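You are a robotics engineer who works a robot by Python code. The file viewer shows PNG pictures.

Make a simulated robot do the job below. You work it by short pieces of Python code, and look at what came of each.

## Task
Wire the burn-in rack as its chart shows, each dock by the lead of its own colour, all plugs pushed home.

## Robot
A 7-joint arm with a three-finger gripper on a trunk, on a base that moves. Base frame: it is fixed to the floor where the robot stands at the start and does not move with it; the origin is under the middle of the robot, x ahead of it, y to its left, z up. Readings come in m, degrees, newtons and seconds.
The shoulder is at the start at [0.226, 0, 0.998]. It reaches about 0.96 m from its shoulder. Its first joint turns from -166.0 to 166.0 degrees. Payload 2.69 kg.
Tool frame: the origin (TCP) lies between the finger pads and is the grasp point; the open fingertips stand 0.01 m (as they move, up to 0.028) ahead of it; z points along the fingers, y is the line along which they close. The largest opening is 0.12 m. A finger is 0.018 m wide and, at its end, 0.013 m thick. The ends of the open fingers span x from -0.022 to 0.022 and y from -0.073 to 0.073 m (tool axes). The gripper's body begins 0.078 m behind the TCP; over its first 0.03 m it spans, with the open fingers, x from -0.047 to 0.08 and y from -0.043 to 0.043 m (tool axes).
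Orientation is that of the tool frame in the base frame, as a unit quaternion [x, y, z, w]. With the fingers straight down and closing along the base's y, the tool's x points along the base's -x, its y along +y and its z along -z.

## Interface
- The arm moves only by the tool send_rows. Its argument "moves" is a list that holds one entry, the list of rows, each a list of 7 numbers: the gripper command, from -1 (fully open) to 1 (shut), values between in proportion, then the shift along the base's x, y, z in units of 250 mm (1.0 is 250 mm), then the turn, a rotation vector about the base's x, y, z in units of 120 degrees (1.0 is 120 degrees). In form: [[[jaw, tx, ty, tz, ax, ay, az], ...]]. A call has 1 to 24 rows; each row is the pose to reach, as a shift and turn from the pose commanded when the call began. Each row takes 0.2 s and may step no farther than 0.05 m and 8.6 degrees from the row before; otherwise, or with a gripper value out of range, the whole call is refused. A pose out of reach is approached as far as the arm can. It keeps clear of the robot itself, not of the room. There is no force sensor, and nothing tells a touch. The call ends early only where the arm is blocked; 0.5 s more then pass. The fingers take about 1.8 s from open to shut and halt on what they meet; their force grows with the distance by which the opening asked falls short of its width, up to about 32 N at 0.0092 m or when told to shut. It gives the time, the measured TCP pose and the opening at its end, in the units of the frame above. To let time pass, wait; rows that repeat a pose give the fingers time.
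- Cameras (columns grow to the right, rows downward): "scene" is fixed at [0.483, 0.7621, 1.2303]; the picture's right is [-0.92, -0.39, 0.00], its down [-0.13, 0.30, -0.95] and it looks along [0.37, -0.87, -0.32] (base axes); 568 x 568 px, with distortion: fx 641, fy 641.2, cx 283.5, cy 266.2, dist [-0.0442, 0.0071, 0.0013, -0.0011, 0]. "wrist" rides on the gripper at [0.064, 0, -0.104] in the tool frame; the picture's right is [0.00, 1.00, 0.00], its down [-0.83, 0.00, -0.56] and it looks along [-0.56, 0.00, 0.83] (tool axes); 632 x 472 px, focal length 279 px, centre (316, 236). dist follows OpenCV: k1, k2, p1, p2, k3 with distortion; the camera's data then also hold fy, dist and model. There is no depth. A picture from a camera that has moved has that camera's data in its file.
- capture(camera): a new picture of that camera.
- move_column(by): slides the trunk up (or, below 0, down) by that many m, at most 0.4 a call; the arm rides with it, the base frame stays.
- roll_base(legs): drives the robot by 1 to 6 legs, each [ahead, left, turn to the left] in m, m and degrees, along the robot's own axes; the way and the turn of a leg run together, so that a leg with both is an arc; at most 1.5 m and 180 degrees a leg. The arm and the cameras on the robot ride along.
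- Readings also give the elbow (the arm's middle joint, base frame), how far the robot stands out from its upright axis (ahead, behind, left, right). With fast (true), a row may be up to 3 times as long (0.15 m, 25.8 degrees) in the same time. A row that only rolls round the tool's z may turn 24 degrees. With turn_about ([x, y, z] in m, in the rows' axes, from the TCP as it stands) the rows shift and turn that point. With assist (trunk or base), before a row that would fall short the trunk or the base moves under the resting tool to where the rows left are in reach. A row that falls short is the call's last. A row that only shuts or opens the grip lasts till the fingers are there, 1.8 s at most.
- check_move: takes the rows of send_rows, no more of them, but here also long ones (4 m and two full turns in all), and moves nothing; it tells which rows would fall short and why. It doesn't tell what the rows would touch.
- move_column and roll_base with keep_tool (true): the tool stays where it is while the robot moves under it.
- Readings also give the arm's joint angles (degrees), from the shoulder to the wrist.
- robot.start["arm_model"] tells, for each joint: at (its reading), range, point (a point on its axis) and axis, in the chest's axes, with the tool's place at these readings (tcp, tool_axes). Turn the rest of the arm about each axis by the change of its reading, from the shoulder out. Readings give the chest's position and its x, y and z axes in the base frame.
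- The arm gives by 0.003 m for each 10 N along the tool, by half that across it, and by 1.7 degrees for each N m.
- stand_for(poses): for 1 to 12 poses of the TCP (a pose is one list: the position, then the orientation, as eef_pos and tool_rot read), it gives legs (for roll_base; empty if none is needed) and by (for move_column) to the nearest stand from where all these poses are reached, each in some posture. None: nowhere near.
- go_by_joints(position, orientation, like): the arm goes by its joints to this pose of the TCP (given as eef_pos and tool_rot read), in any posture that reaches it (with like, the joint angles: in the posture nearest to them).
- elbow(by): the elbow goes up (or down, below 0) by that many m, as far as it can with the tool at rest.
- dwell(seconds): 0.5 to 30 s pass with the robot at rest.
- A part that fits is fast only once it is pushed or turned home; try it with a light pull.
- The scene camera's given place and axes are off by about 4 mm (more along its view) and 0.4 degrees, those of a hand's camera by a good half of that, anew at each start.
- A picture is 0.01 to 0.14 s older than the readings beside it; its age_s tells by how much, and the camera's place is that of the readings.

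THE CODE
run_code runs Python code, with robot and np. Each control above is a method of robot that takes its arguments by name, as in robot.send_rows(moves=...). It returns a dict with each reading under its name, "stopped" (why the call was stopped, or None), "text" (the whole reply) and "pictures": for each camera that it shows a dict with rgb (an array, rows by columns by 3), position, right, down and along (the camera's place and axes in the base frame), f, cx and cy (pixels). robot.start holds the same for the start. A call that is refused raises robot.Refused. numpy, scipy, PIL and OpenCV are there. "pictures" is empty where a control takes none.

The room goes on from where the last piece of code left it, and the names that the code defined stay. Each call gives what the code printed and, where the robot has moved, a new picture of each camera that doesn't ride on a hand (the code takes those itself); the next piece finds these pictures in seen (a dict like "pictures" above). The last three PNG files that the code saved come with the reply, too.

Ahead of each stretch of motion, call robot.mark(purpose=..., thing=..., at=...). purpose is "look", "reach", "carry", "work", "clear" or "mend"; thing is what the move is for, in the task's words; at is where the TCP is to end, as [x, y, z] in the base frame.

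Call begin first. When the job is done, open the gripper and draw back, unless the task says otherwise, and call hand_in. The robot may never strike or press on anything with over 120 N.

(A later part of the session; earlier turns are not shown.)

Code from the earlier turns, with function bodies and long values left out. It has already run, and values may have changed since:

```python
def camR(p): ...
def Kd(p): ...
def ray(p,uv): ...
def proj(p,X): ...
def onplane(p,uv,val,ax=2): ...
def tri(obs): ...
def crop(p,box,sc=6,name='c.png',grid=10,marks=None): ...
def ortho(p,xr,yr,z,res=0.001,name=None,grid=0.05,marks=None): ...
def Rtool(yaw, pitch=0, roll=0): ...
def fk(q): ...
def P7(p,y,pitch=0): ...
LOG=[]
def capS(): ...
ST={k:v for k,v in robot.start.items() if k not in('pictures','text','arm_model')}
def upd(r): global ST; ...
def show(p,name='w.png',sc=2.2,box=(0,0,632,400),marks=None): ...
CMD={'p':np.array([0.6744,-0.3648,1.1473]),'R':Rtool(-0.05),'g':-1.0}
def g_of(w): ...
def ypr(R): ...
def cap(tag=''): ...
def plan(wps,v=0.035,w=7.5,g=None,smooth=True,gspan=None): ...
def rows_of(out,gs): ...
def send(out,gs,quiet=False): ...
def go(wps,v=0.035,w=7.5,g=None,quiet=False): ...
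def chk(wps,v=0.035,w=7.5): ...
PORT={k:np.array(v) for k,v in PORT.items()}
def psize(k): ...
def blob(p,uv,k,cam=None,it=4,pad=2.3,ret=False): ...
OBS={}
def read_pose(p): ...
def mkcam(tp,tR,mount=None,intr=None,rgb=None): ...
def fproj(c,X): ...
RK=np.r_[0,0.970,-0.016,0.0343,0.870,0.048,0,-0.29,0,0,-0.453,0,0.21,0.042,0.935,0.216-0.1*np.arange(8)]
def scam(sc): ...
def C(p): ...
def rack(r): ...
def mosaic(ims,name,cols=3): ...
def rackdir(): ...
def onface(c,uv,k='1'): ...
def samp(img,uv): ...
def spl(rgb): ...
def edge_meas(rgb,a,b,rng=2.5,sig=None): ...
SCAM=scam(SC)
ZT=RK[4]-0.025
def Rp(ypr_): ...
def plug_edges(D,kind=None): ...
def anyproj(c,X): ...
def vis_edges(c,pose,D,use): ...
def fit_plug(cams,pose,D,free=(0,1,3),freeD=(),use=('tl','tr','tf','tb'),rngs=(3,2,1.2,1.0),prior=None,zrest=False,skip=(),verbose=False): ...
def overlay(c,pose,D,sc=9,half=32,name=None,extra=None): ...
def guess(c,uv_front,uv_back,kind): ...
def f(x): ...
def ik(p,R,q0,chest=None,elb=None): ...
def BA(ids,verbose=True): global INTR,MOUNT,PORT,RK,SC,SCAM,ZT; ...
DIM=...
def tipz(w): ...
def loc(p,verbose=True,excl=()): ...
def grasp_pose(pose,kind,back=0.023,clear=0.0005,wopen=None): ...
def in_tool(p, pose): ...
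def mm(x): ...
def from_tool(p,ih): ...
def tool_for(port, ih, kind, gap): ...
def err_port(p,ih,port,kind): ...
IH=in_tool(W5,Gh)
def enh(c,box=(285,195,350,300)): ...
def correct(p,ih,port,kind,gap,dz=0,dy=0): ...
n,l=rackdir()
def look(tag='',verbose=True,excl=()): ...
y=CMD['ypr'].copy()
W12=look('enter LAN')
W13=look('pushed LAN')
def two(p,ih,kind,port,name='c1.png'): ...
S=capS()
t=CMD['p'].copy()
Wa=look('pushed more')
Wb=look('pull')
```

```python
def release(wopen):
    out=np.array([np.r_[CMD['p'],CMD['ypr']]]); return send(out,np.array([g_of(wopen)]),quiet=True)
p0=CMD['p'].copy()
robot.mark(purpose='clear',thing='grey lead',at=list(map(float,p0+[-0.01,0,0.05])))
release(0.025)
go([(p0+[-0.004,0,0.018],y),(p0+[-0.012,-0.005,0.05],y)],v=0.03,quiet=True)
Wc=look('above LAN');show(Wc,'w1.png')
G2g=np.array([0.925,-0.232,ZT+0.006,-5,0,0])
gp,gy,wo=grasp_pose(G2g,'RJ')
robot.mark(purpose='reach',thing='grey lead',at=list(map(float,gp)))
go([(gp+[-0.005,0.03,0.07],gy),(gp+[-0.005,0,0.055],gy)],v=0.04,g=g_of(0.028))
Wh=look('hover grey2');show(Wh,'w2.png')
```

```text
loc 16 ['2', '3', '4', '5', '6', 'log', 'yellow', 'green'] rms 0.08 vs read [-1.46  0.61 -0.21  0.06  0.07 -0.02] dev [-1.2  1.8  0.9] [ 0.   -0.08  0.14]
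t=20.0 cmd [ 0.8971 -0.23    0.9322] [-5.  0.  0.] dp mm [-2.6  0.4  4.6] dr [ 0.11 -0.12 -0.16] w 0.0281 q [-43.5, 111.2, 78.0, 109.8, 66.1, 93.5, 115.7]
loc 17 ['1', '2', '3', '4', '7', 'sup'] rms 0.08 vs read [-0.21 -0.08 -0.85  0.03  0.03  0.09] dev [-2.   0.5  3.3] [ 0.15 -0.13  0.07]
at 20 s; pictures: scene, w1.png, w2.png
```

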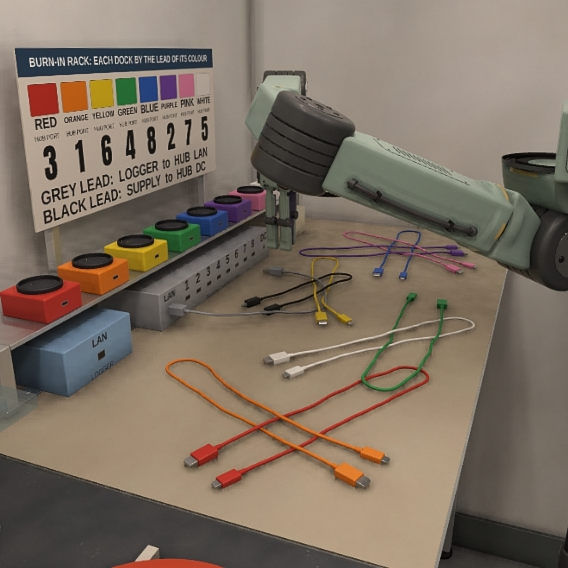

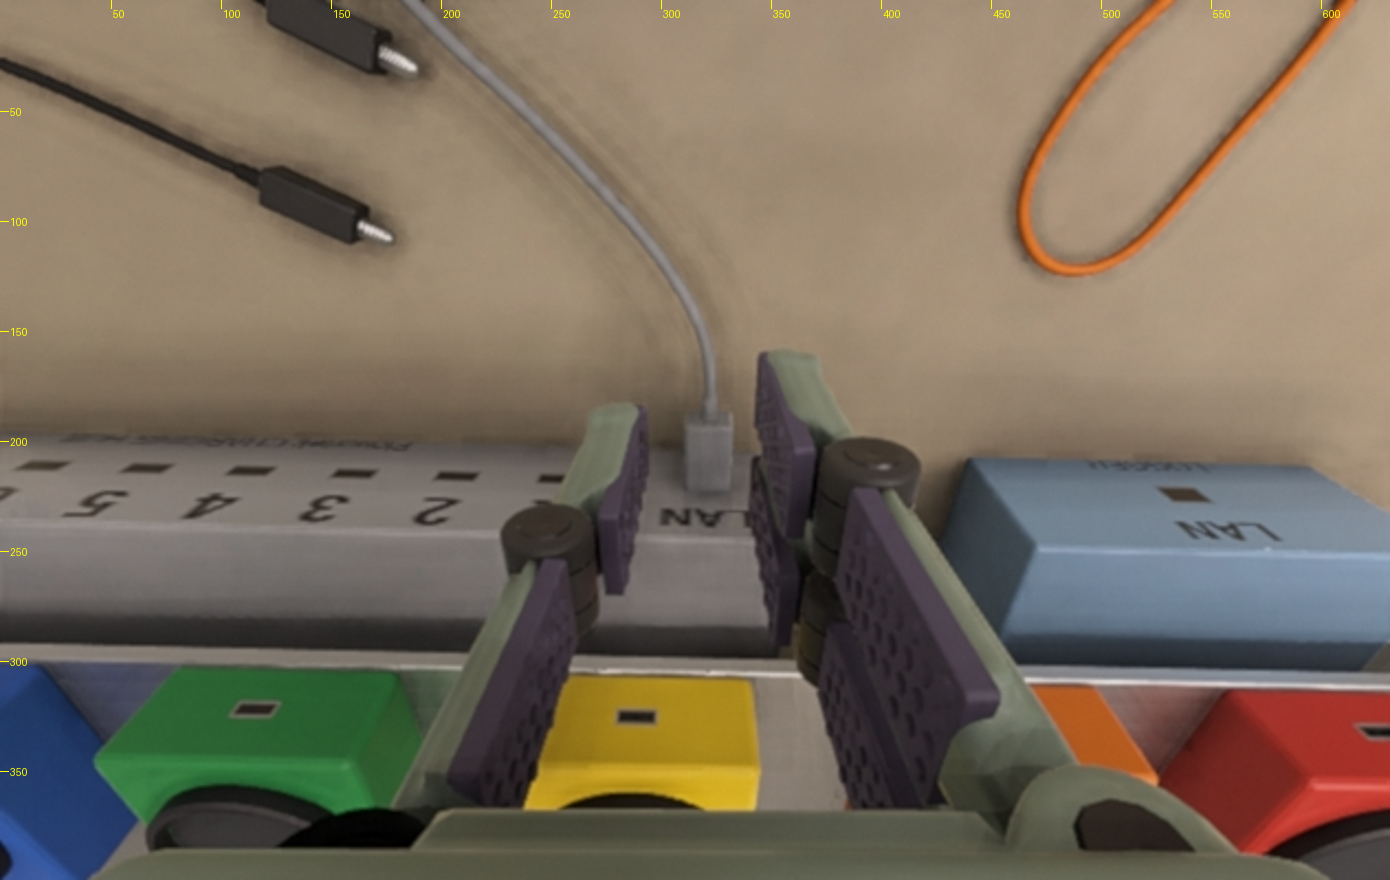

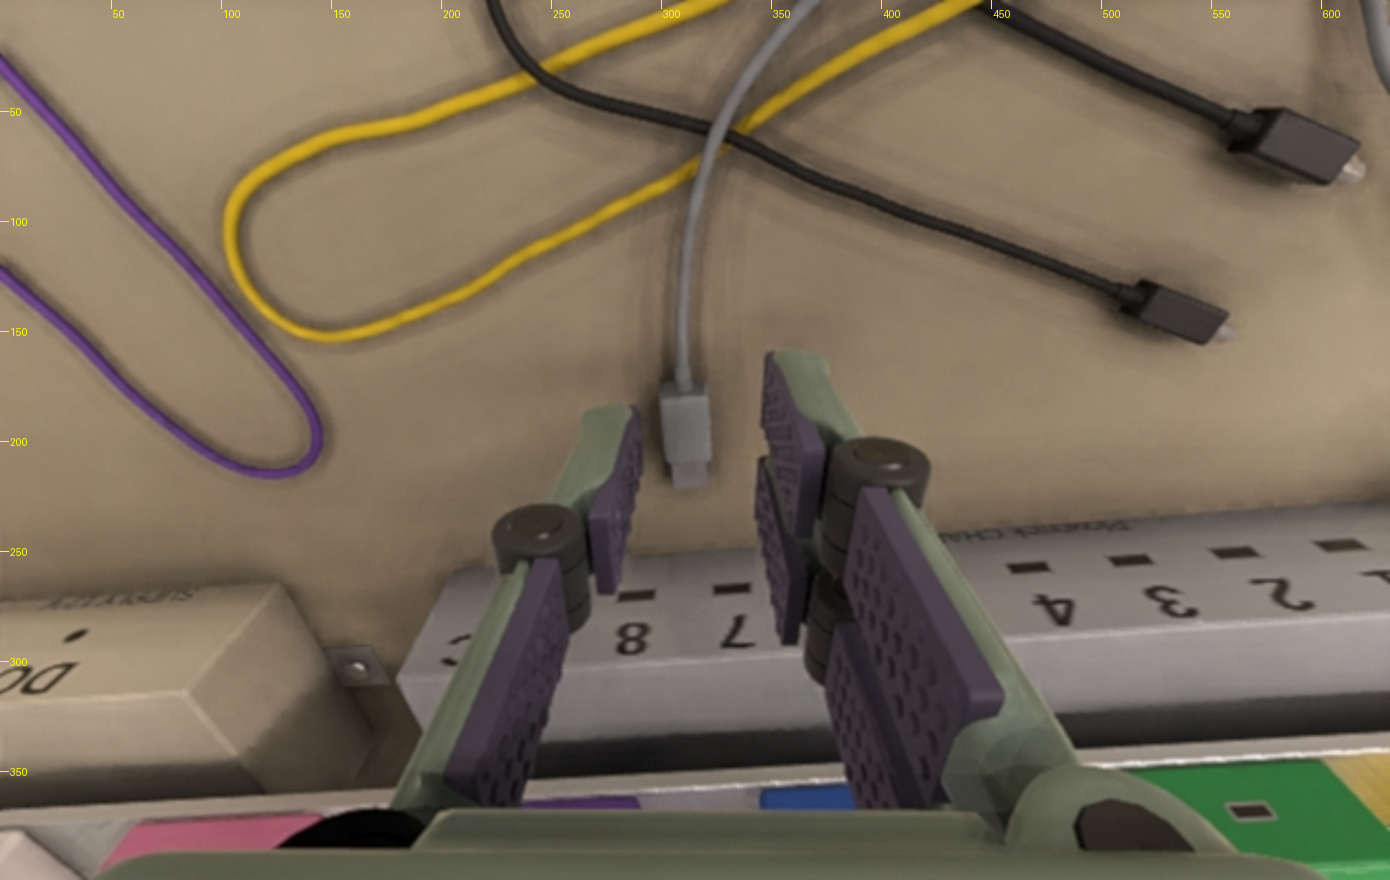

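```python
BA([0,1,2,3,4,5,6,8,12,13,15,16,17])
for p in LOG[3:]: loc(p,False)
G2,_,e=fit_plug([C(Wh)],guess(C(Wh),(312.5,210),(311,179.5),'RJ'),DIM['RJ'],zrest=True,use=('tl','tr','tf','tb','sl','sr'),verbose=True);print(G2,e)
# seated plug
n,l=rackdir()
gs_=np.r_[PORT['LAN']-0.0003*n,np.degrees(RK[0]),0,0]
q_,_,e=fit_plug([C(Wc)],gs_,DIM['RJ'],use=('tl','tr','tb','bb'),free=(0,1,3),verbose=True);print(mm(np.r_[q_[:3]-PORT['LAN'],q_[3:]]))
S=capS();SS=dict(SCAM);SS['rgb']=S['rgb']
mosaic([overlay(C(Wh),G2,DIM['RJ'],9,35),overlay(C(Wc),q_,DIM['RJ'],9,35),overlay(SS,q_,DIM['RJ'],21,15),crop(S,(160,295,190,325),21,None)],'c1.png',2)
tp,ty=tool_for('log',IH,'RJ',-0.014)
chk([(tp+[-0.03,-0.1,0.03],1),(tp+[-0.02,0,0],1),(tp,1)])
```

```text
0 rms 0.03 tp-cmd [0.8 0.1 0.1] [-0.02 -0.04  0.13]
1 rms 0.035 tp-cmd [-0.8  0.5  0.1] [ 0.01 -0.03  0.1 ]
2 rms 0.029 tp-cmd [-0.4  0.9  1.1] [-0.06 -0.18  0.31]
3 rms 0.027 tp-cmd [-1.9  1.3  0.8] [0.1  0.07 0.11]
4 rms 0.047 tp-cmd [-0.1  1.3  1. ] [0.12 0.07 0.24]
5 rms 0.013 tp-cmd [-0.   1.3  1. ] [ 0.01 -0.14 -0.19]
6 rms 0.036 tp-cmd [ 0.1 -1.  -0.6] [ 0.11 -0.05  0.14]
8 rms 0.016 tp-cmd [ 0.6 -0.6  0.4] [ 0.17 -0.04  0.07]
12 rms 0.018 tp-cmd [-1.5 -0.3  1.9] [ 0.11 -0.03  0.02]
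13 rms 0.02 tp-cmd [-3.9 -0.3  1.8] [0.11 0.49 0.01]
15 rms 0.022 tp-cmd [ 2.1 -0.1  0.4] [ 0.12 -0.48  0.09]
16 rms 0.056 tp-cmd [-0.6  1.5  1.1] [-0.04 -0.09  0.13]
17 rms 0.058 tp-cmd [-1.8  0.3  3.5] [ 0.12 -0.14  0.07]
rack [ 0.0094  0.9688 -0.0201  0.8742  0.0492 -0.2869 -0.4489  0.211   0.03    0.9461  0.231 ] 
mount [ 2.1989 -1.1002 -0.4001] [ 0.1212 -0.0714 -0.1341] sd [0.0295 0.0815 0.06  ] 
scene [-1.7862  2.1496 -0.3691] [-0.3111 -0.2143 -0.1614] intr [279.3247 315.4979 235.4919] cost 56.86857358172634 326
len 0.0236
   [(0, 'tl', 0.03), (0, 'tl', -0.12), (0, 'tr', 0.01), (0, 'tr', 0.04), (0, 'tf', 0.54), (0, 'tb', -0.14), (0, 'sl', 0.18), (0, 'sr', -0.13)]
[ 0.9263 -0.2355  0.855  -1.392   0.      0.    ] 0.21694239831223514
   [(0, 'tl', -0.89), (0, 'tl', -0.2), (0, 'tr', 0.18), (0, 'tr', 0.44), (0, 'tb', -0.02), (0, 'bb', 0.14)]
[-0.28  0.65  0.    0.9   0.    0.  ]
every row is in reach
at 20 s; pictures: scene, c1.png
```

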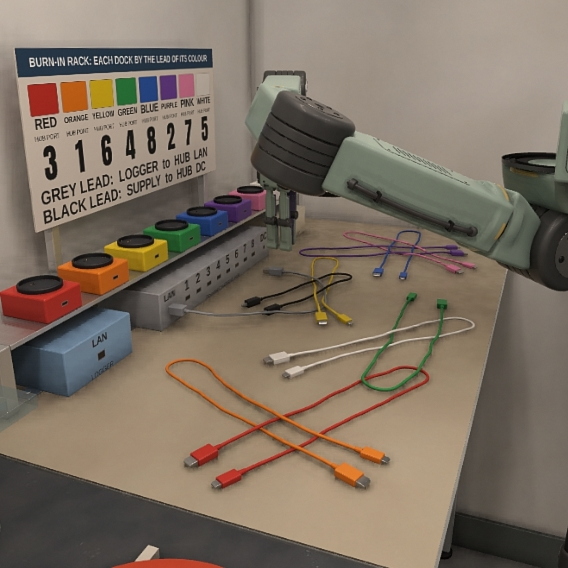

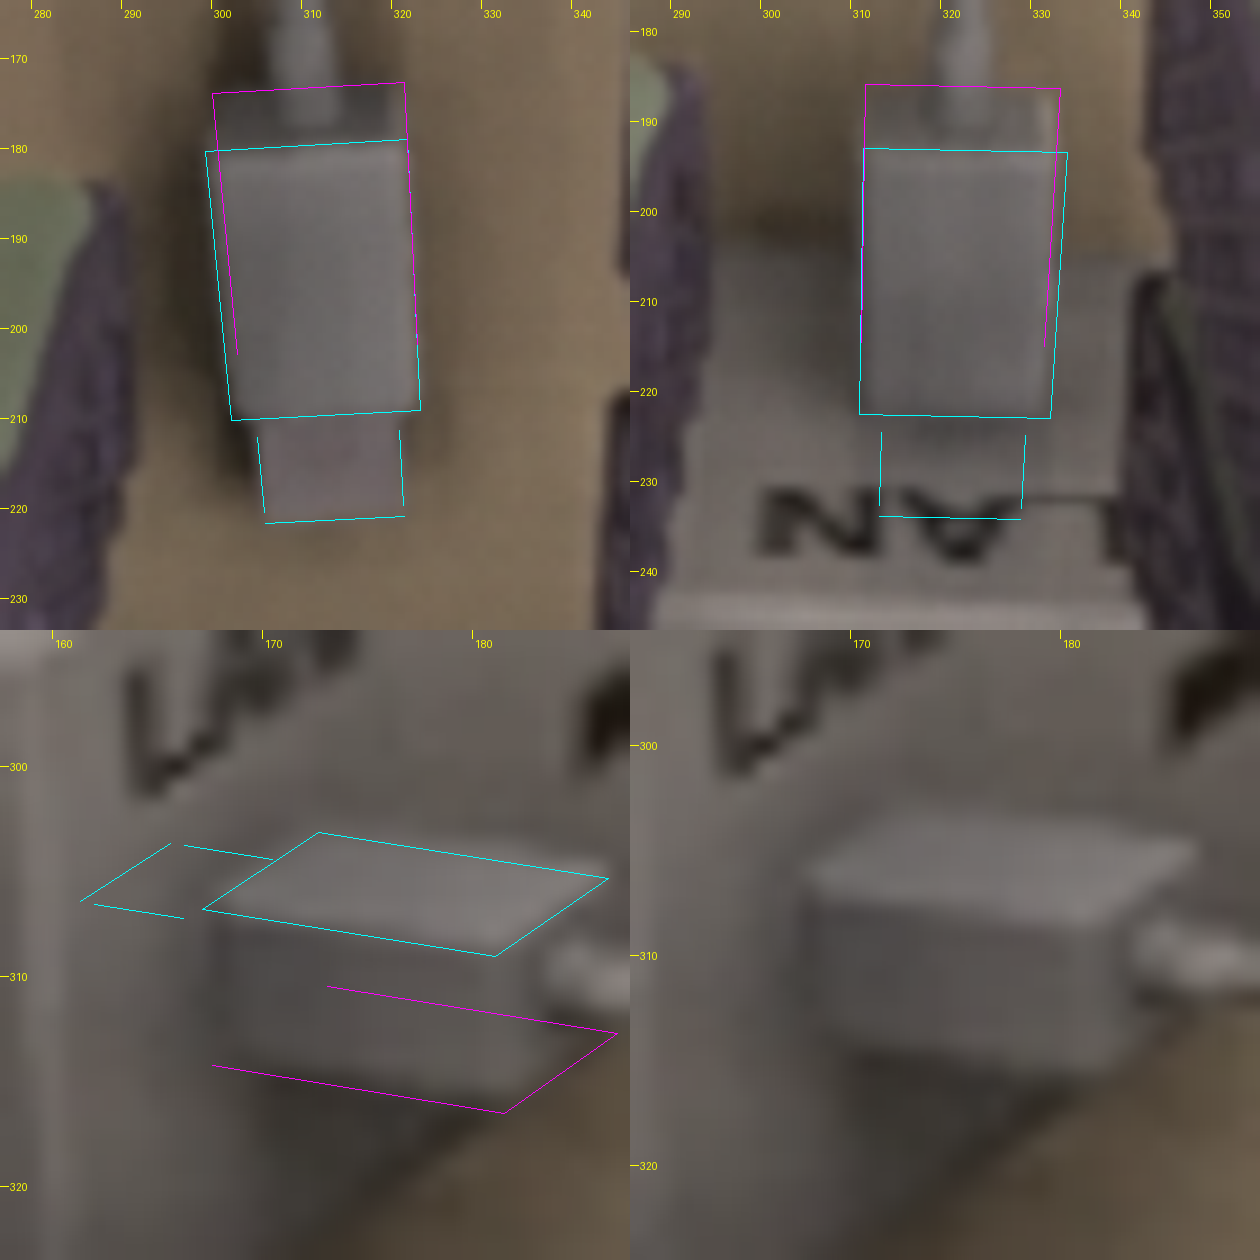

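```python
USE={'RJ':('tl','tr','tf','tb','sl','sr'),'A':('tl','tr','tf','tb'),'C':('tl','tr','tf','tb'),'DC':('tl','tr','tf','tb')}
def descend(p,pose,kind,back=0.0238,wopen=None,clear=0.0006,devz=None):
    gp,gy,wo=grasp_pose(pose,kind,back,clear,wopen)
    gy=CMD['ypr'][0]+((gy-CMD['ypr'][0]+180)%360-180)
    dv=p['dev'].copy()
    if devz is not None: dv[2]=devz
    t=gp-dv
    go([(t+[0,0,0.022],gy),(t+[0,0,0.005],gy),(t,gy)],g=g_of(wo),v=0.03)
    q=look('at plug')
    ps,_,e=fit_plug([C(q)],pose,DIM[kind],zrest=True,use=USE[kind])
    it=in_tool(q,ps); print('plug in tool',mm(it),'e %.2f'%e,'tip clearance %.1f mm'%((q['tp'][2]-tipz(ST['gripper_width'])-ZT)*1000))
    return q,ps,it
def close_on(q,ps,kind,back=0.0238,clear=0.0006,tol=0.0007):
    it=in_tool(q,ps); h=np.radians(CMD['ypr'][0]); f=np.array([np.cos(h),np.sin(h),0]); s_=np.array([-f[1],f[0],0])
    d=np.zeros(3); ex=it[0]-back; ez=q['tp'][2]-tipz(ST['gripper_width'])-ZT-clear
    if abs(ex)>tol: d+=f*ex
    if abs(it[1])>0.001: d+=s_*it[1]
    if ez>tol or ez<-0.0009: d[2]-=ez
    yy=CMD['ypr']+[it[3] if abs(it[3])>1.5 else 0,0,0]
    row=np.r_[CMD['p']+d,yy]
    if np.any(d) or abs(it[3])>1.5: send(np.array([row]*3),np.array([CMD['g'],CMD['g'],1.0]))
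    else: send(np.array([row]),np.array([1.0]))
    p=look('closed')
    ph,_,e=fit_plug([C(p)],ps,DIM[kind],zrest=True,use=('tl','tr','tf','sl','sr') if kind=='RJ' else ('tl','tr','tf'),verbose=True)
    ih=in_tool(p,ph); print('in hand',mm(ih),'e %.2f'%e,'width',ST['gripper_width'])
    return p,ih
robot.mark(purpose='reach',thing='grey lead',at=list(map(float,grasp_pose(G2,'RJ')[0])))
q,ps,it=descend(Wh,G2,'RJ')
Wg,IH=close_on(q,ps,'RJ')
mosaic([overlay(enh(C(q)),ps,DIM['RJ'],9,42),overlay(enh(C(Wg)),from_tool(Wg,IH),DIM['RJ'],9,42)],'c1.png',2)
```

```text
t=21.1 cmd [ 0.9043 -0.2352  0.874 ] [-1.4  0.   0. ] dp mm [-1.7  0.5  5.1] dr [-0.   -0.11 -0.1 ] w 0.0248 q [-42.2, 107.6, 84.3, 111.7, 71.7, 88.6, 111.1]
loc 18 ['3', '4', '7', '8'] rms 0.04 vs read [ 0.7   0.23 -0.32 -0.06  0.01  0.02] dev [-0.6  1.4  4.3] [-0.04 -0.17  0.09]
plug in tool [ 22.41  -1.15 -23.48  -0.3   -0.17   0.04] e 0.19 tip clearance 1.4 mm
t=22.4 cmd [ 0.9029 -0.2363  0.8732] [-1.4  0.   0. ] dp mm [1.1 1.1 4.2] dr [-0.   -0.11 -0.1 ] w 0.0149 q [-42.0, 107.6, 84.4, 111.7, 71.7, 88.5, 110.9]
loc 19 ['3', '4', '7', '8', 'DC'] rms 0.04 vs read [-0.23  0.21  0.54  0.01 -0.02  0.04] dev [0.5 0.5 4.3] [-0.02 -0.19  0.13]
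   [(0, 'tl', -0.16), (0, 'tl', -0.07), (0, 'tr', 0.34), (0, 'tr', -0.02), (0, 'tf', -0.0), (0, 'sl', 0.1), (0, 'sr', 0.02)]
in hand [ 21.94  -0.53 -22.64  -2.23  -0.19   0.01] e 0.15 width 0.0149
at 22 s; pictures: scene, c1.png
```

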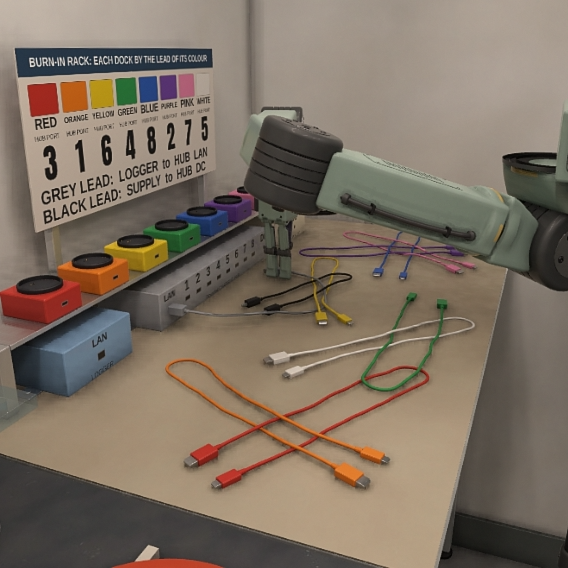

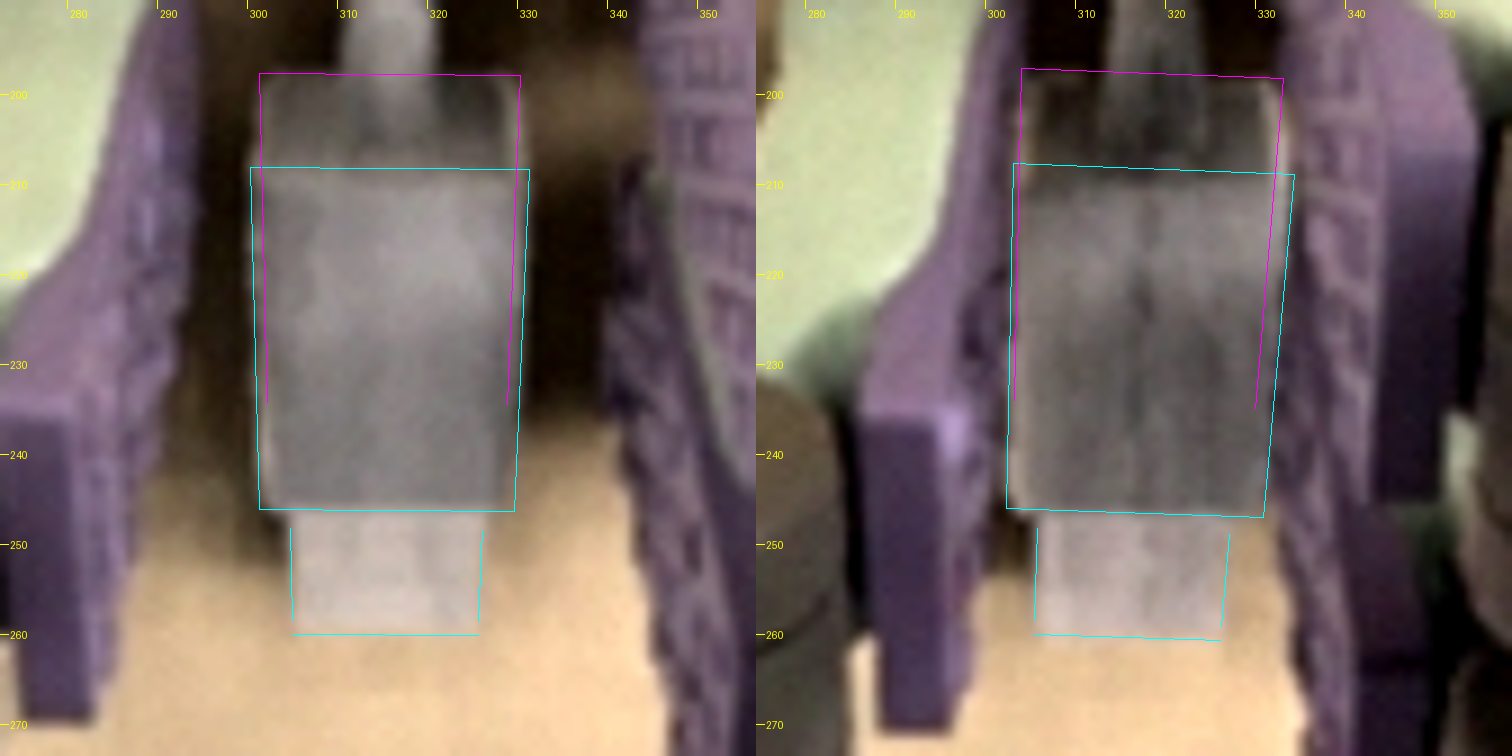

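```python
def edges_v(p,pose,kind,keys=('bb','tb','tf','sf')):
    c=C(p);R=Rp(pose[3:]);E=plug_edges(DIM[kind]);o={}
    for k in keys:
        a,b=np.array(E[k]); segs=[(0.05,0.28),(0.72,0.95)] if k=='bb' else [(0.2,0.8)]
        vs=[]
        for s0,s1 in segs:
            uv=fproj(c,pose[:3]+np.array([a+(b-a)*s0,a+(b-a)*s1])@R.T); e=edge_meas(c['rgb'],uv[0],uv[1],2.5)
            if e: vs.append((e[0][1],e[2]))
        o[k]=np.round(np.mean(vs,0),2) if vs else None
    return o
for p in (LOG[4],LOG[5],LOG[6]): print(p['idx'],edges_v(p,from_tool(p,np.array([0.0222,-0.0002,-0.0228,-1,0,0])),'RJ'))
for p in (q,Wg): print(p['idx'],edges_v(p,from_tool(p,np.array([0.0222,-0.0007,-0.0228,-1,0,0])),'RJ'),p['tp'],ypr(p['tR']))
for k in OBS[18]:
    if k in OBS[19]: print(k,OBS[19][k]-OBS[18][k])
show(Wg)
```

```text
4 {'bb': array([196.38,  20.31]), 'tb': array([207.  ,   7.15]), 'tf': array([245.18,  12.25]), 'sf': array([259.28,   5.45])}
5 {'bb': array([199.38,  15.28]), 'tb': array([210.54,  11.27]), 'tf': array([247.34,  17.79]), 'sf': array([261.68,   6.59])}
6 {'bb': array([199.86,  13.24]), 'tb': array([207.62,   6.14]), 'tf': array([247.28,  11.7 ]), 'sf': array([261.48,  12.09])}
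18 {'bb': array([197.43,  16.22]), 'tb': array([208.5 ,   8.84]), 'tf': array([246.09,  17.6 ]), 'sf': array([259.57,   6.37])} [ 0.9037 -0.2338  0.8784] [-1.3043  0.1679 -0.0383]
19 {'bb': array([197.74,  13.94]), 'tb': array([210.  ,  11.94]), 'tf': array([246.46,  20.59]), 'sf': array([260.35,   6.9 ])} [ 0.9034 -0.2358  0.8775] [-1.2624  0.1937 -0.015 ]
3 [4.0506 1.4795]
4 [3.8742 1.4437]
7 [3.4065 1.3949]
8 [3.125  1.3578]
at 22 s; pictures: w.png
```

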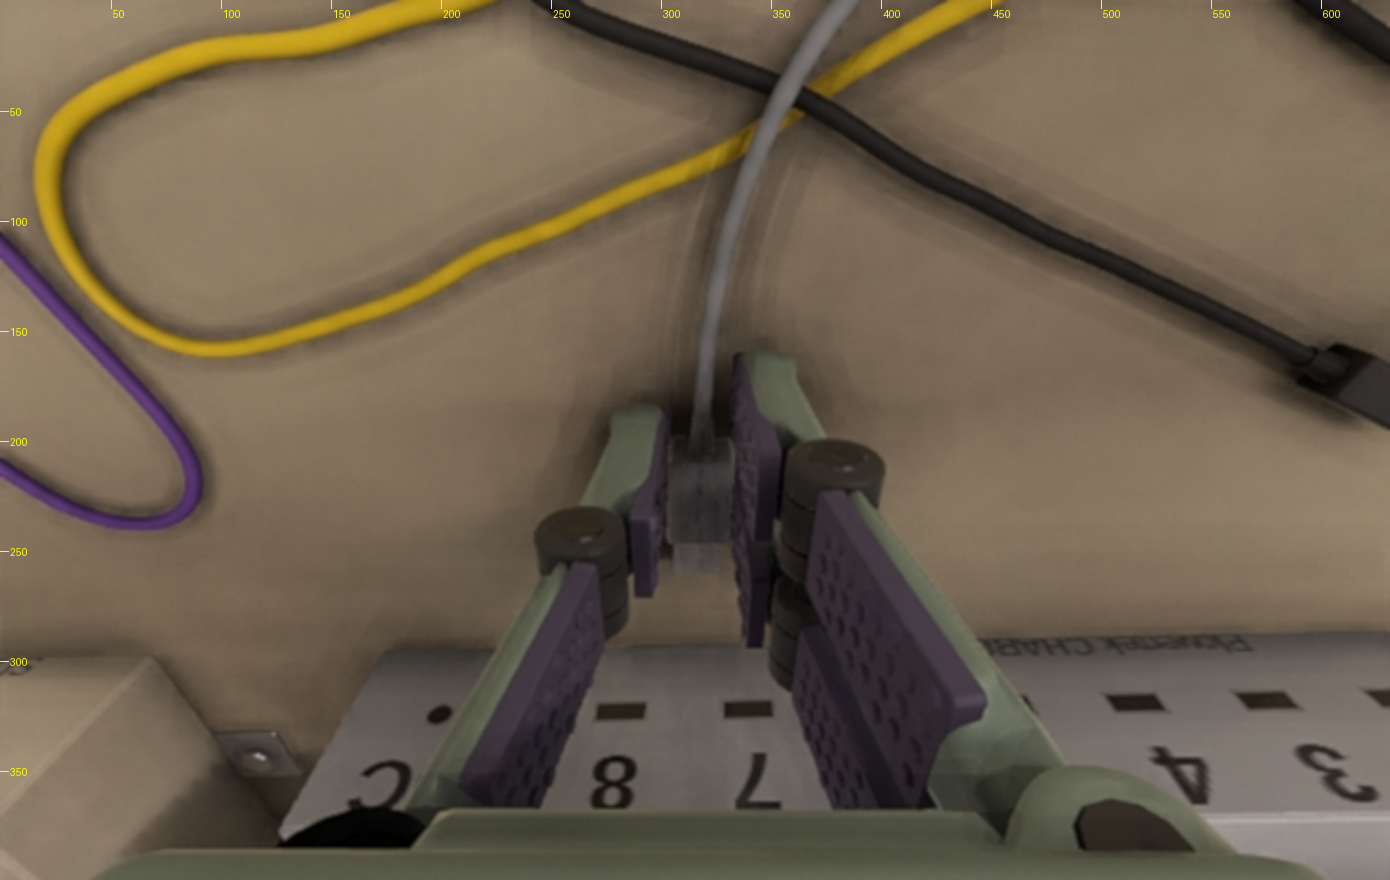

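```python
robot.mark(purpose='mend',thing='grey lead',at=list(map(float,Wg['tp']+[-0.002,0,0])))
release(0.022)
t=CMD['p']+[-0.0022,0,0];y=CMD['ypr'].copy()
go([(t,y),(t,y)])
q=look('at plug')
ps,_,e=fit_plug([C(q)],ps,DIM['RJ'],zrest=True,use=('tl','tr','tf','bb','sl','sr','sf'),verbose=True);print(mm(in_tool(q,ps)),'clear',(q['tp'][2]-tipz(ST['gripper_width'])-ZT)*1000)
USE={'RJ':('tl','tr','tf','bb','sl','sr','sf'),'A':('tl','tr','tf','bb'),'C':('tl','tr','tf','bb'),'DC':('tl','tr','tf','bb')}
def shut(q,ps,kind):
    send(np.array([np.r_[CMD['p'],CMD['ypr']]]),np.array([1.0]),quiet=True)
    p=look('closed')
    it=in_tool(q,ps); g0=from_tool(p,it)
    ph,_,e=fit_plug([C(p)],g0,DIM[kind],use=USE[kind],verbose=True)
    ih=in_tool(p,ph); print('in hand',mm(ih),'e %.2f'%e,'width',ST['gripper_width'],'axis above table %.2f'%((ph[2]-ZT)*1000))
    return p,ih
if in_tool(q,ps)[0]>0.0229:
    Wg,IH=shut(q,ps,'RJ')
    mosaic([overlay(enh(C(q)),ps,DIM['RJ'],9,42),overlay(enh(C(Wg)),from_tool(Wg,IH),DIM['RJ'],9,42)],'c1.png',2)
```

```text
t=23.5 cmd [ 0.9007 -0.2363  0.8732] [-1.4  0.   0. ] dp mm [ 2.5 -0.5  4.5] dr [-0.24 -0.57  0.02] w 0.0212 q [-42.2, 107.6, 84.2, 112.1, 71.9, 88.2, 110.6]
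loc 20 ['3', '4', '7', '8'] rms 0.07 vs read [-0.18  0.8   0.15 -0.05 -0.01  0.08] dev [2.3 0.1 4.5] [-0.3  -0.57  0.2 ]
   [(0, 'tl', 0.03), (0, 'tl', 0.15), (0, 'tr', -0.0), (0, 'tr', -0.32), (0, 'tf', 0.01), (0, 'bb', -0.43), (0, 'sl', -0.43), (0, 'sr', 0.07), (0, 'sf', 0.21)]
[ 22.46  -0.11 -23.04  -2.7   -0.59   0.26] clear 0.9678424021241083
at 24 s; pictures: scene
```

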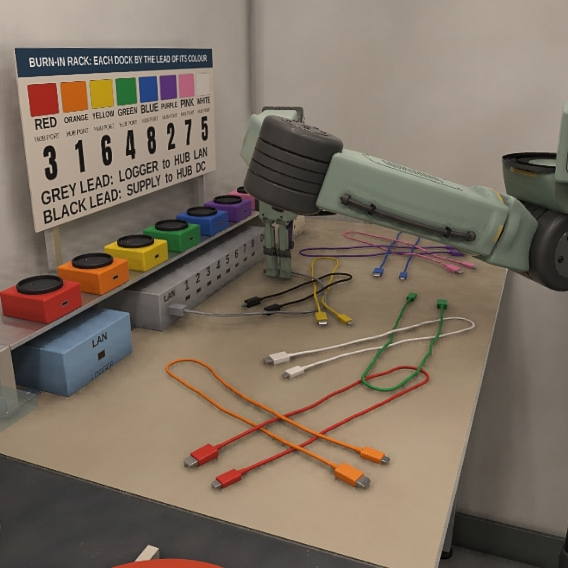

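```python
print([ (p['idx'],p['st']['trunk travel left (down, up)'],p['st']['chest position']) for p in (LOG[3],LOG[5],LOG[16],LOG[17],LOG[20])])
t=CMD['p']+[0,0,0.0013]
go([(t,y),(t,y)])
q=look('at plug')
ps,_,e=fit_plug([C(q)],ps,DIM['RJ'],zrest=True,use=USE['RJ'],verbose=True);print(mm(in_tool(q,ps)),'clear',(q['tp'][2]-tipz(ST['gripper_width'])-ZT)*1000)
if in_tool(q,ps)[0]>0.0229:
    Wg,IH=shut(q,ps,'RJ')
    mosaic([overlay(enh(C(q)),ps,DIM['RJ'],9,42),overlay(enh(C(Wg)),from_tool(Wg,IH),DIM['RJ'],9,42)],'c1.png',2)
```

```text
[(3, [-0.575, 0.038], [0.3729, -0.1092, 0.9974]), (5, [-0.575, 0.038], [0.3729, -0.1092, 0.9974]), (16, [-0.575, 0.038], [0.3733, -0.1099, 0.9962]), (17, [-0.575, 0.038], [0.3723, -0.1096, 0.9977]), (20, [-0.575, 0.038], [0.3722, -0.1096, 0.9978])]
t=24.0 cmd [ 0.9007 -0.2363  0.8745] [-1.4  0.   0. ] dp mm [0.2 0.8 2.6] dr [-0.24 -0.57  0.02] w 0.0212 q [-42.2, 107.7, 84.1, 112.3, 71.8, 88.2, 110.5]
loc 21 ['3', '4', '7', '8'] rms 0.06 vs read [ 0.36  0.05  0.91  0.05 -0.02  0.03] dev [1.3 0.4 3.4] [-0.22 -0.58  0.2 ]
   [(0, 'tl', 0.08), (0, 'tl', 0.27), (0, 'tr', -0.16), (0, 'tr', -0.04), (0, 'tf', -0.01), (0, 'bb', -0.02), (0, 'sl', -0.01), (0, 'sr', -0.02), (0, 'sf', 0.11)]
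[ 23.45  -0.5  -23.27  -2.84  -0.59   0.18] clear 1.1759593680999991
loc 22 ['3', '4', '7', '8', 'DC'] rms 0.04 vs read [ 0.76 -0.12  0.75  0.06 -0.02 -0.  ] dev [0.4 0.9 3. ] [ 0.03 -0.2   0.23]
   [(0, 'tl', 0.09), (0, 'tl', 0.02), (0, 'tr', -0.05), (0, 'tr', -0.09), (0, 'tf', 0.0), (0, 'bb', 0.41), (0, 'sl', 0.14), (0, 'sr', -0.03), (0, 'sf', -0.31)]
in hand [ 24.61  -0.68 -23.27  -2.55  -0.59   0.18] e 0.18 width 0.0152 axis above table 5.21
at 25 s; pictures: scene, c1.png
```

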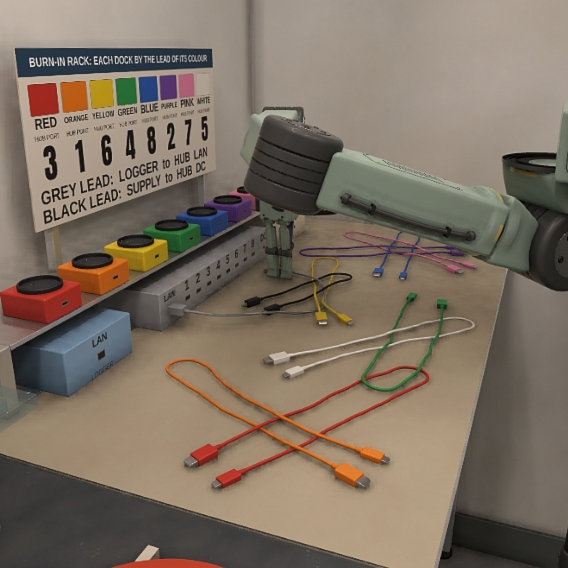

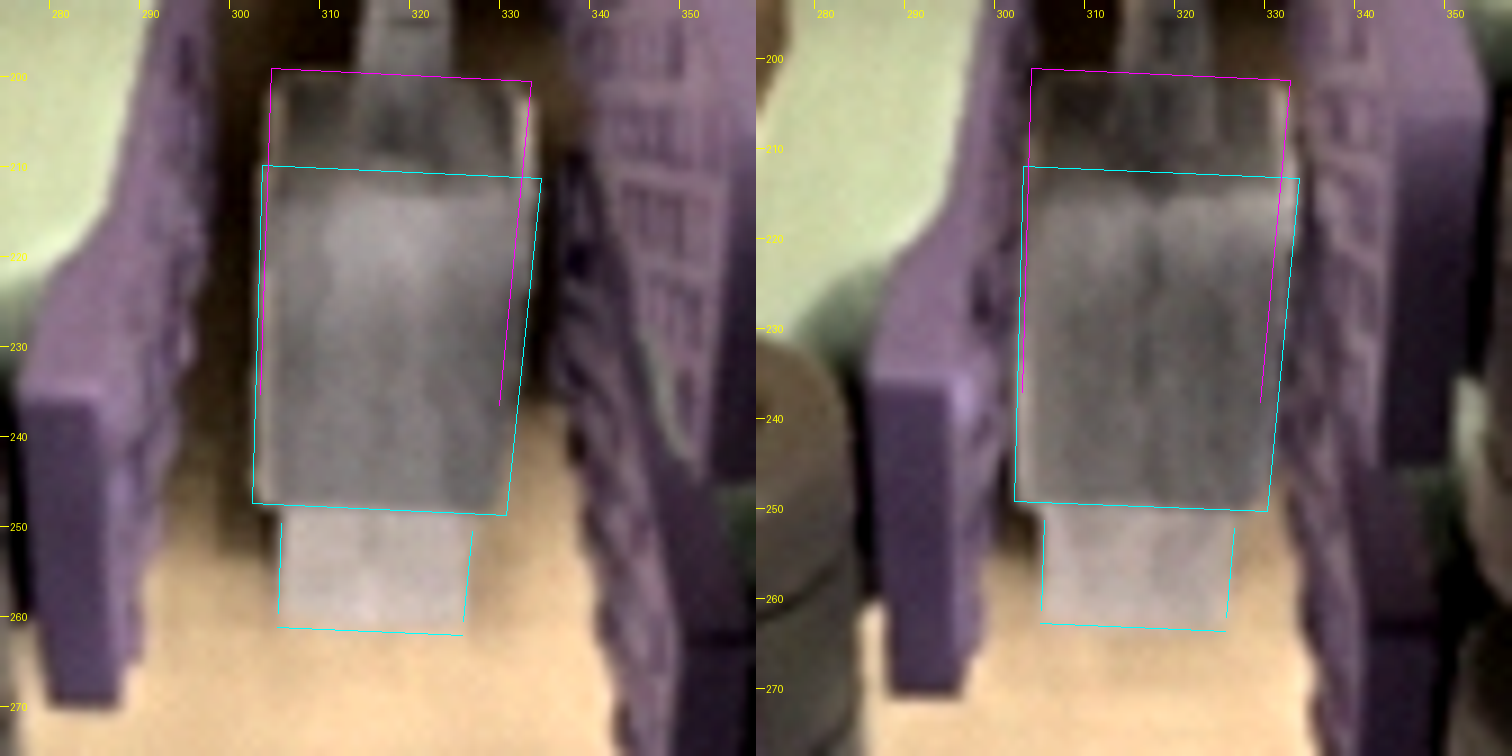

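```python
TIPX=0.00105
def inhand(p,g0,kind,use=None,verbose=False):
    g0=np.array(g0);g0[4:]=0
    ph,_,e=fit_plug([C(p)],g0,DIM[kind],zrest=True,use=use or USE[kind],verbose=verbose)
    ih=in_tool(p,ph); print('in hand',mm(ih),'e %.2f'%e,'width',ST['gripper_width'],'tip gap %.2f'%((p['tp'][2]-tipz(ST['gripper_width'])-TIPX-ZT)*1000))
    return ih
IH=inhand(Wg,from_tool(Wg,IH),'RJ'); IH[2]-=0.0003; IH[0]+=0.0002
tp,ty=tool_for('log',IH,'RJ',0.007)
robot.mark(purpose='carry',thing='grey lead',at=list(map(float,tp)))
p0=CMD['p'].copy()
go([(p0+[-0.003,0.005,0.025],y),(p0+[-0.015,0.04,0.055],0),(np.array([0.87,0.0,0.935]),2)],v=0.03)
Wm=look('mid grey2');show(Wm)
S=capS();crop(S,(150,230,450,400),4.5,'c1.png',20)
```

```text
in hand [ 24.21  -0.69 -22.68  -2.51  -0.2   -0.04] e 0.08 width 0.0152 tip gap 0.10
t=27.5 cmd [0.87  0.    0.935] [2. 0. 0.] dp mm [-0.4 -0.1  1.9] dr [-0.    0.11 -0.17] w 0.0152 q [-76.1, 104.8, 72.2, 114.9, 68.8, 99.3, 135.1]
loc 23 ['3', '4', '5', '6', '7', 'log'] rms 0.03 vs read [-0.25  0.49 -0.19 -0.04  0.02  0.04] dev [-0.1  0.4  1.1] [-0.02  0.07 -0.03]
at 27 s; pictures: scene, w.png, c1.png
```

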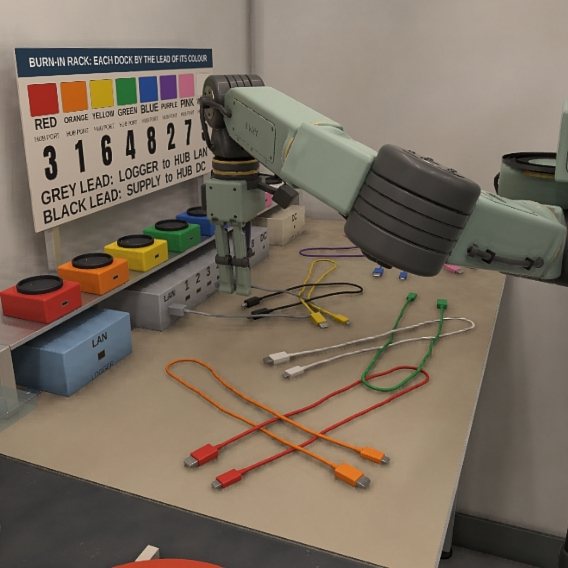

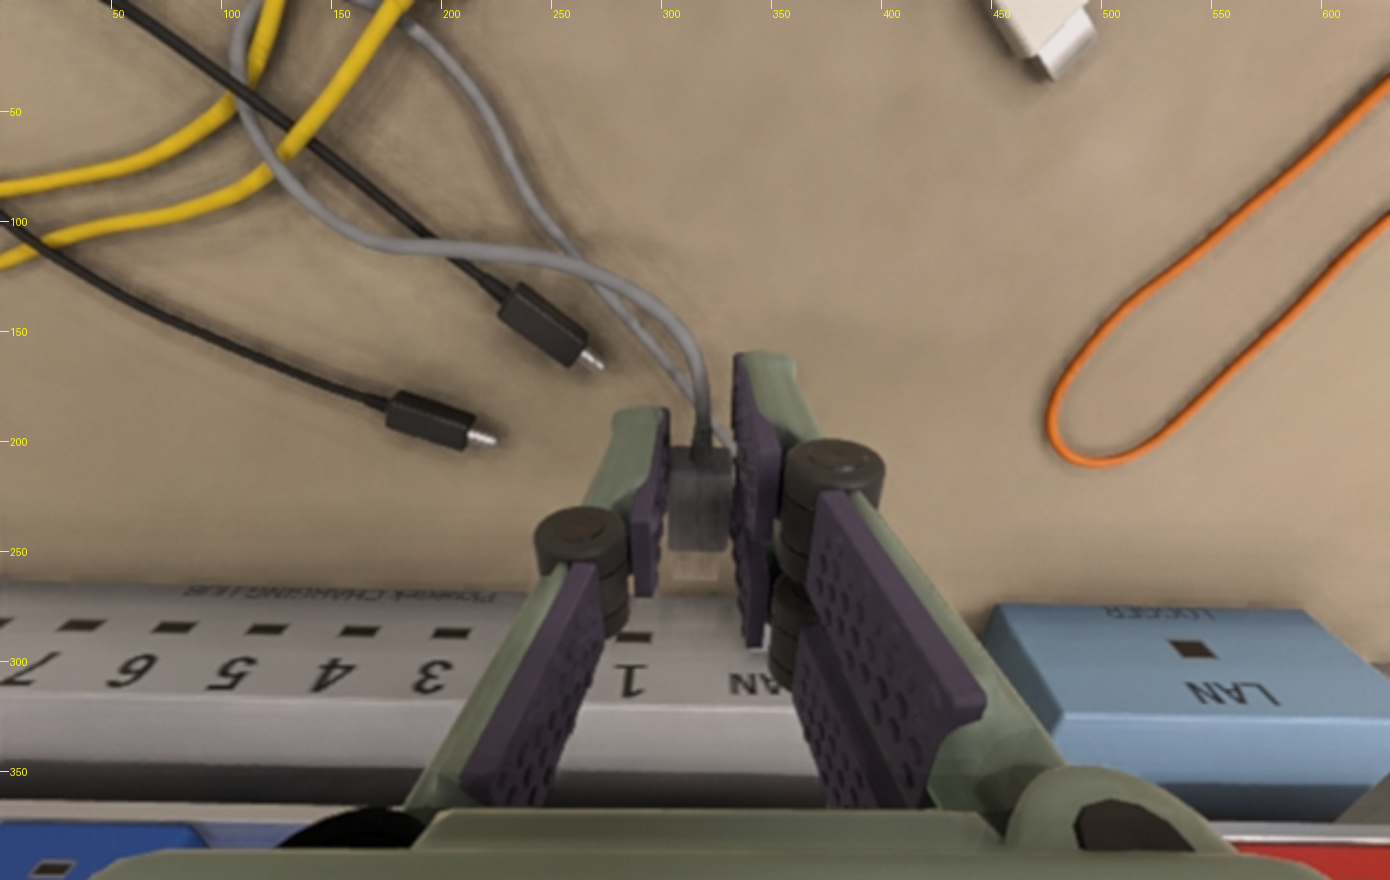

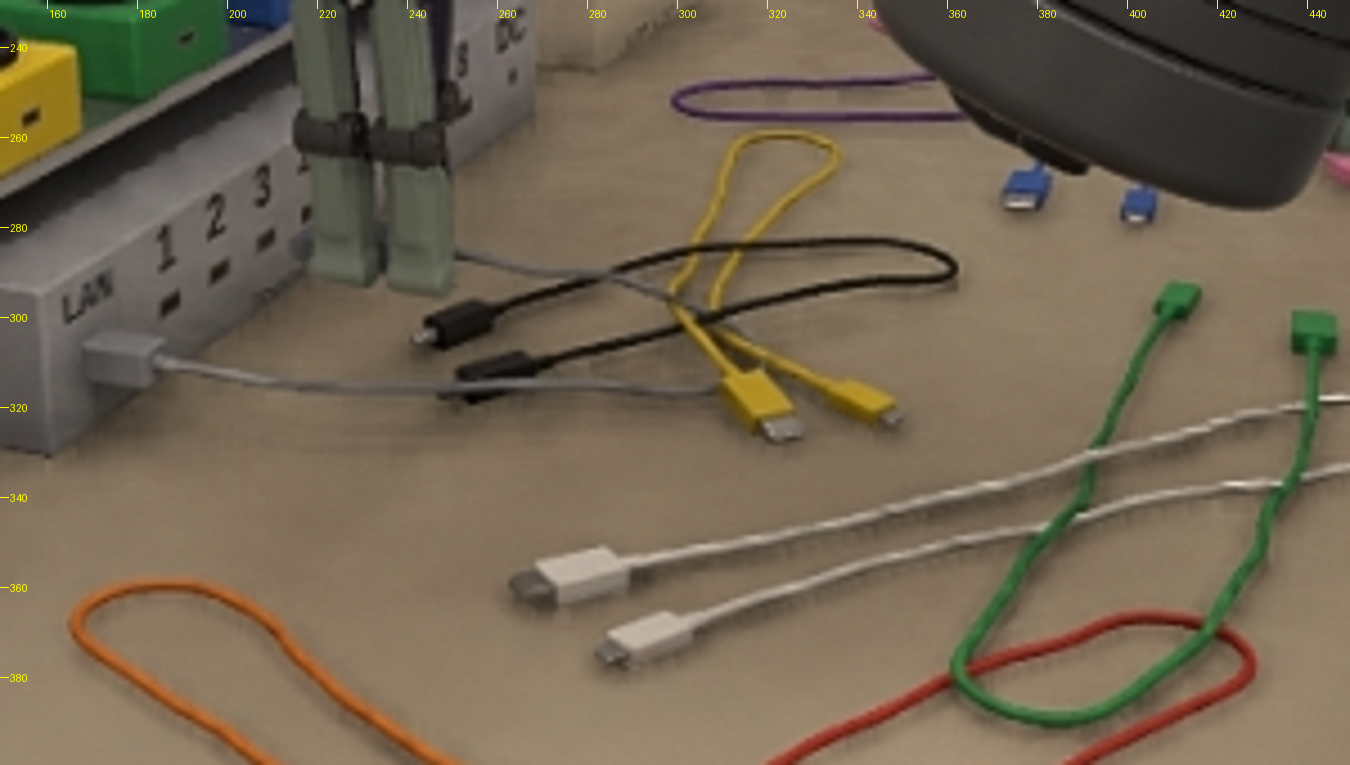

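```python
t=tp-Wm['dev']*[0,1,1]
go([(np.array([0.885,0.13,0.925]),ty[0]),(t+[-0.012,-0.004,0.003],ty),(t+[-0.006,0,0],ty),(t,ty),(t,ty)],v=0.025)
Wp=look('pre log')
def recheck(p,ih,kind,use=None):
    w_,_,e=fit_plug([C(p)],from_tool(p,ih),DIM[kind],use=use or USE[kind],rngs=(2,1.2,1),verbose=True); ih2=in_tool(p,w_)
    print('in hand now',mm(ih2),'was',mm(ih),'e %.2f'%e); return ih2
ih2=recheck(Wp,IH,'RJ');print(mm(err_port(Wp,IH,'log','RJ')),mm(err_port(Wp,ih2,'log','RJ')))
show(Wp);two(Wp,IH,'RJ','log','c2.png')
S=capS();crop(S,(90,230,420,420),4.2,'c1.png',20)
```

```text
t=30.1 cmd [0.9243 0.1898 0.8959] [3.1 0.2 0. ] dp mm [-0.3  0.2  1.1] dr [-0.04  0.2  -0.19] w 0.0152 q [-79.5, 98.6, 79.1, 90.2, 81.1, 100.8, 164.7]
loc 24 [] rms 0.00 vs read [0. 0. 0. 0. 0. 0.] dev [0.3 0.9 0.4] [-0.04  0.17 -0.05]
   [(0, 'tl', 0.04), (0, 'tl', 0.41), (0, 'tr', -0.08), (0, 'tr', -0.15), (0, 'tf', -0.06), (0, 'bb', -0.44), (0, 'sl', -0.28), (0, 'sr', 0.38), (0, 'sf', 0.18)]
in hand now [ 25.08  -0.91 -22.98  -3.29  -0.2   -0.04] was [ 24.41  -0.69 -22.98  -2.51  -0.2   -0.04] e 0.27
[-6.75  0.4  -0.86 -0.05 -0.17 -0.04] [-6.07  0.06 -0.86 -0.83 -0.17 -0.04]
at 31 s; pictures: scene, w.png, c2.png, c1.png
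```

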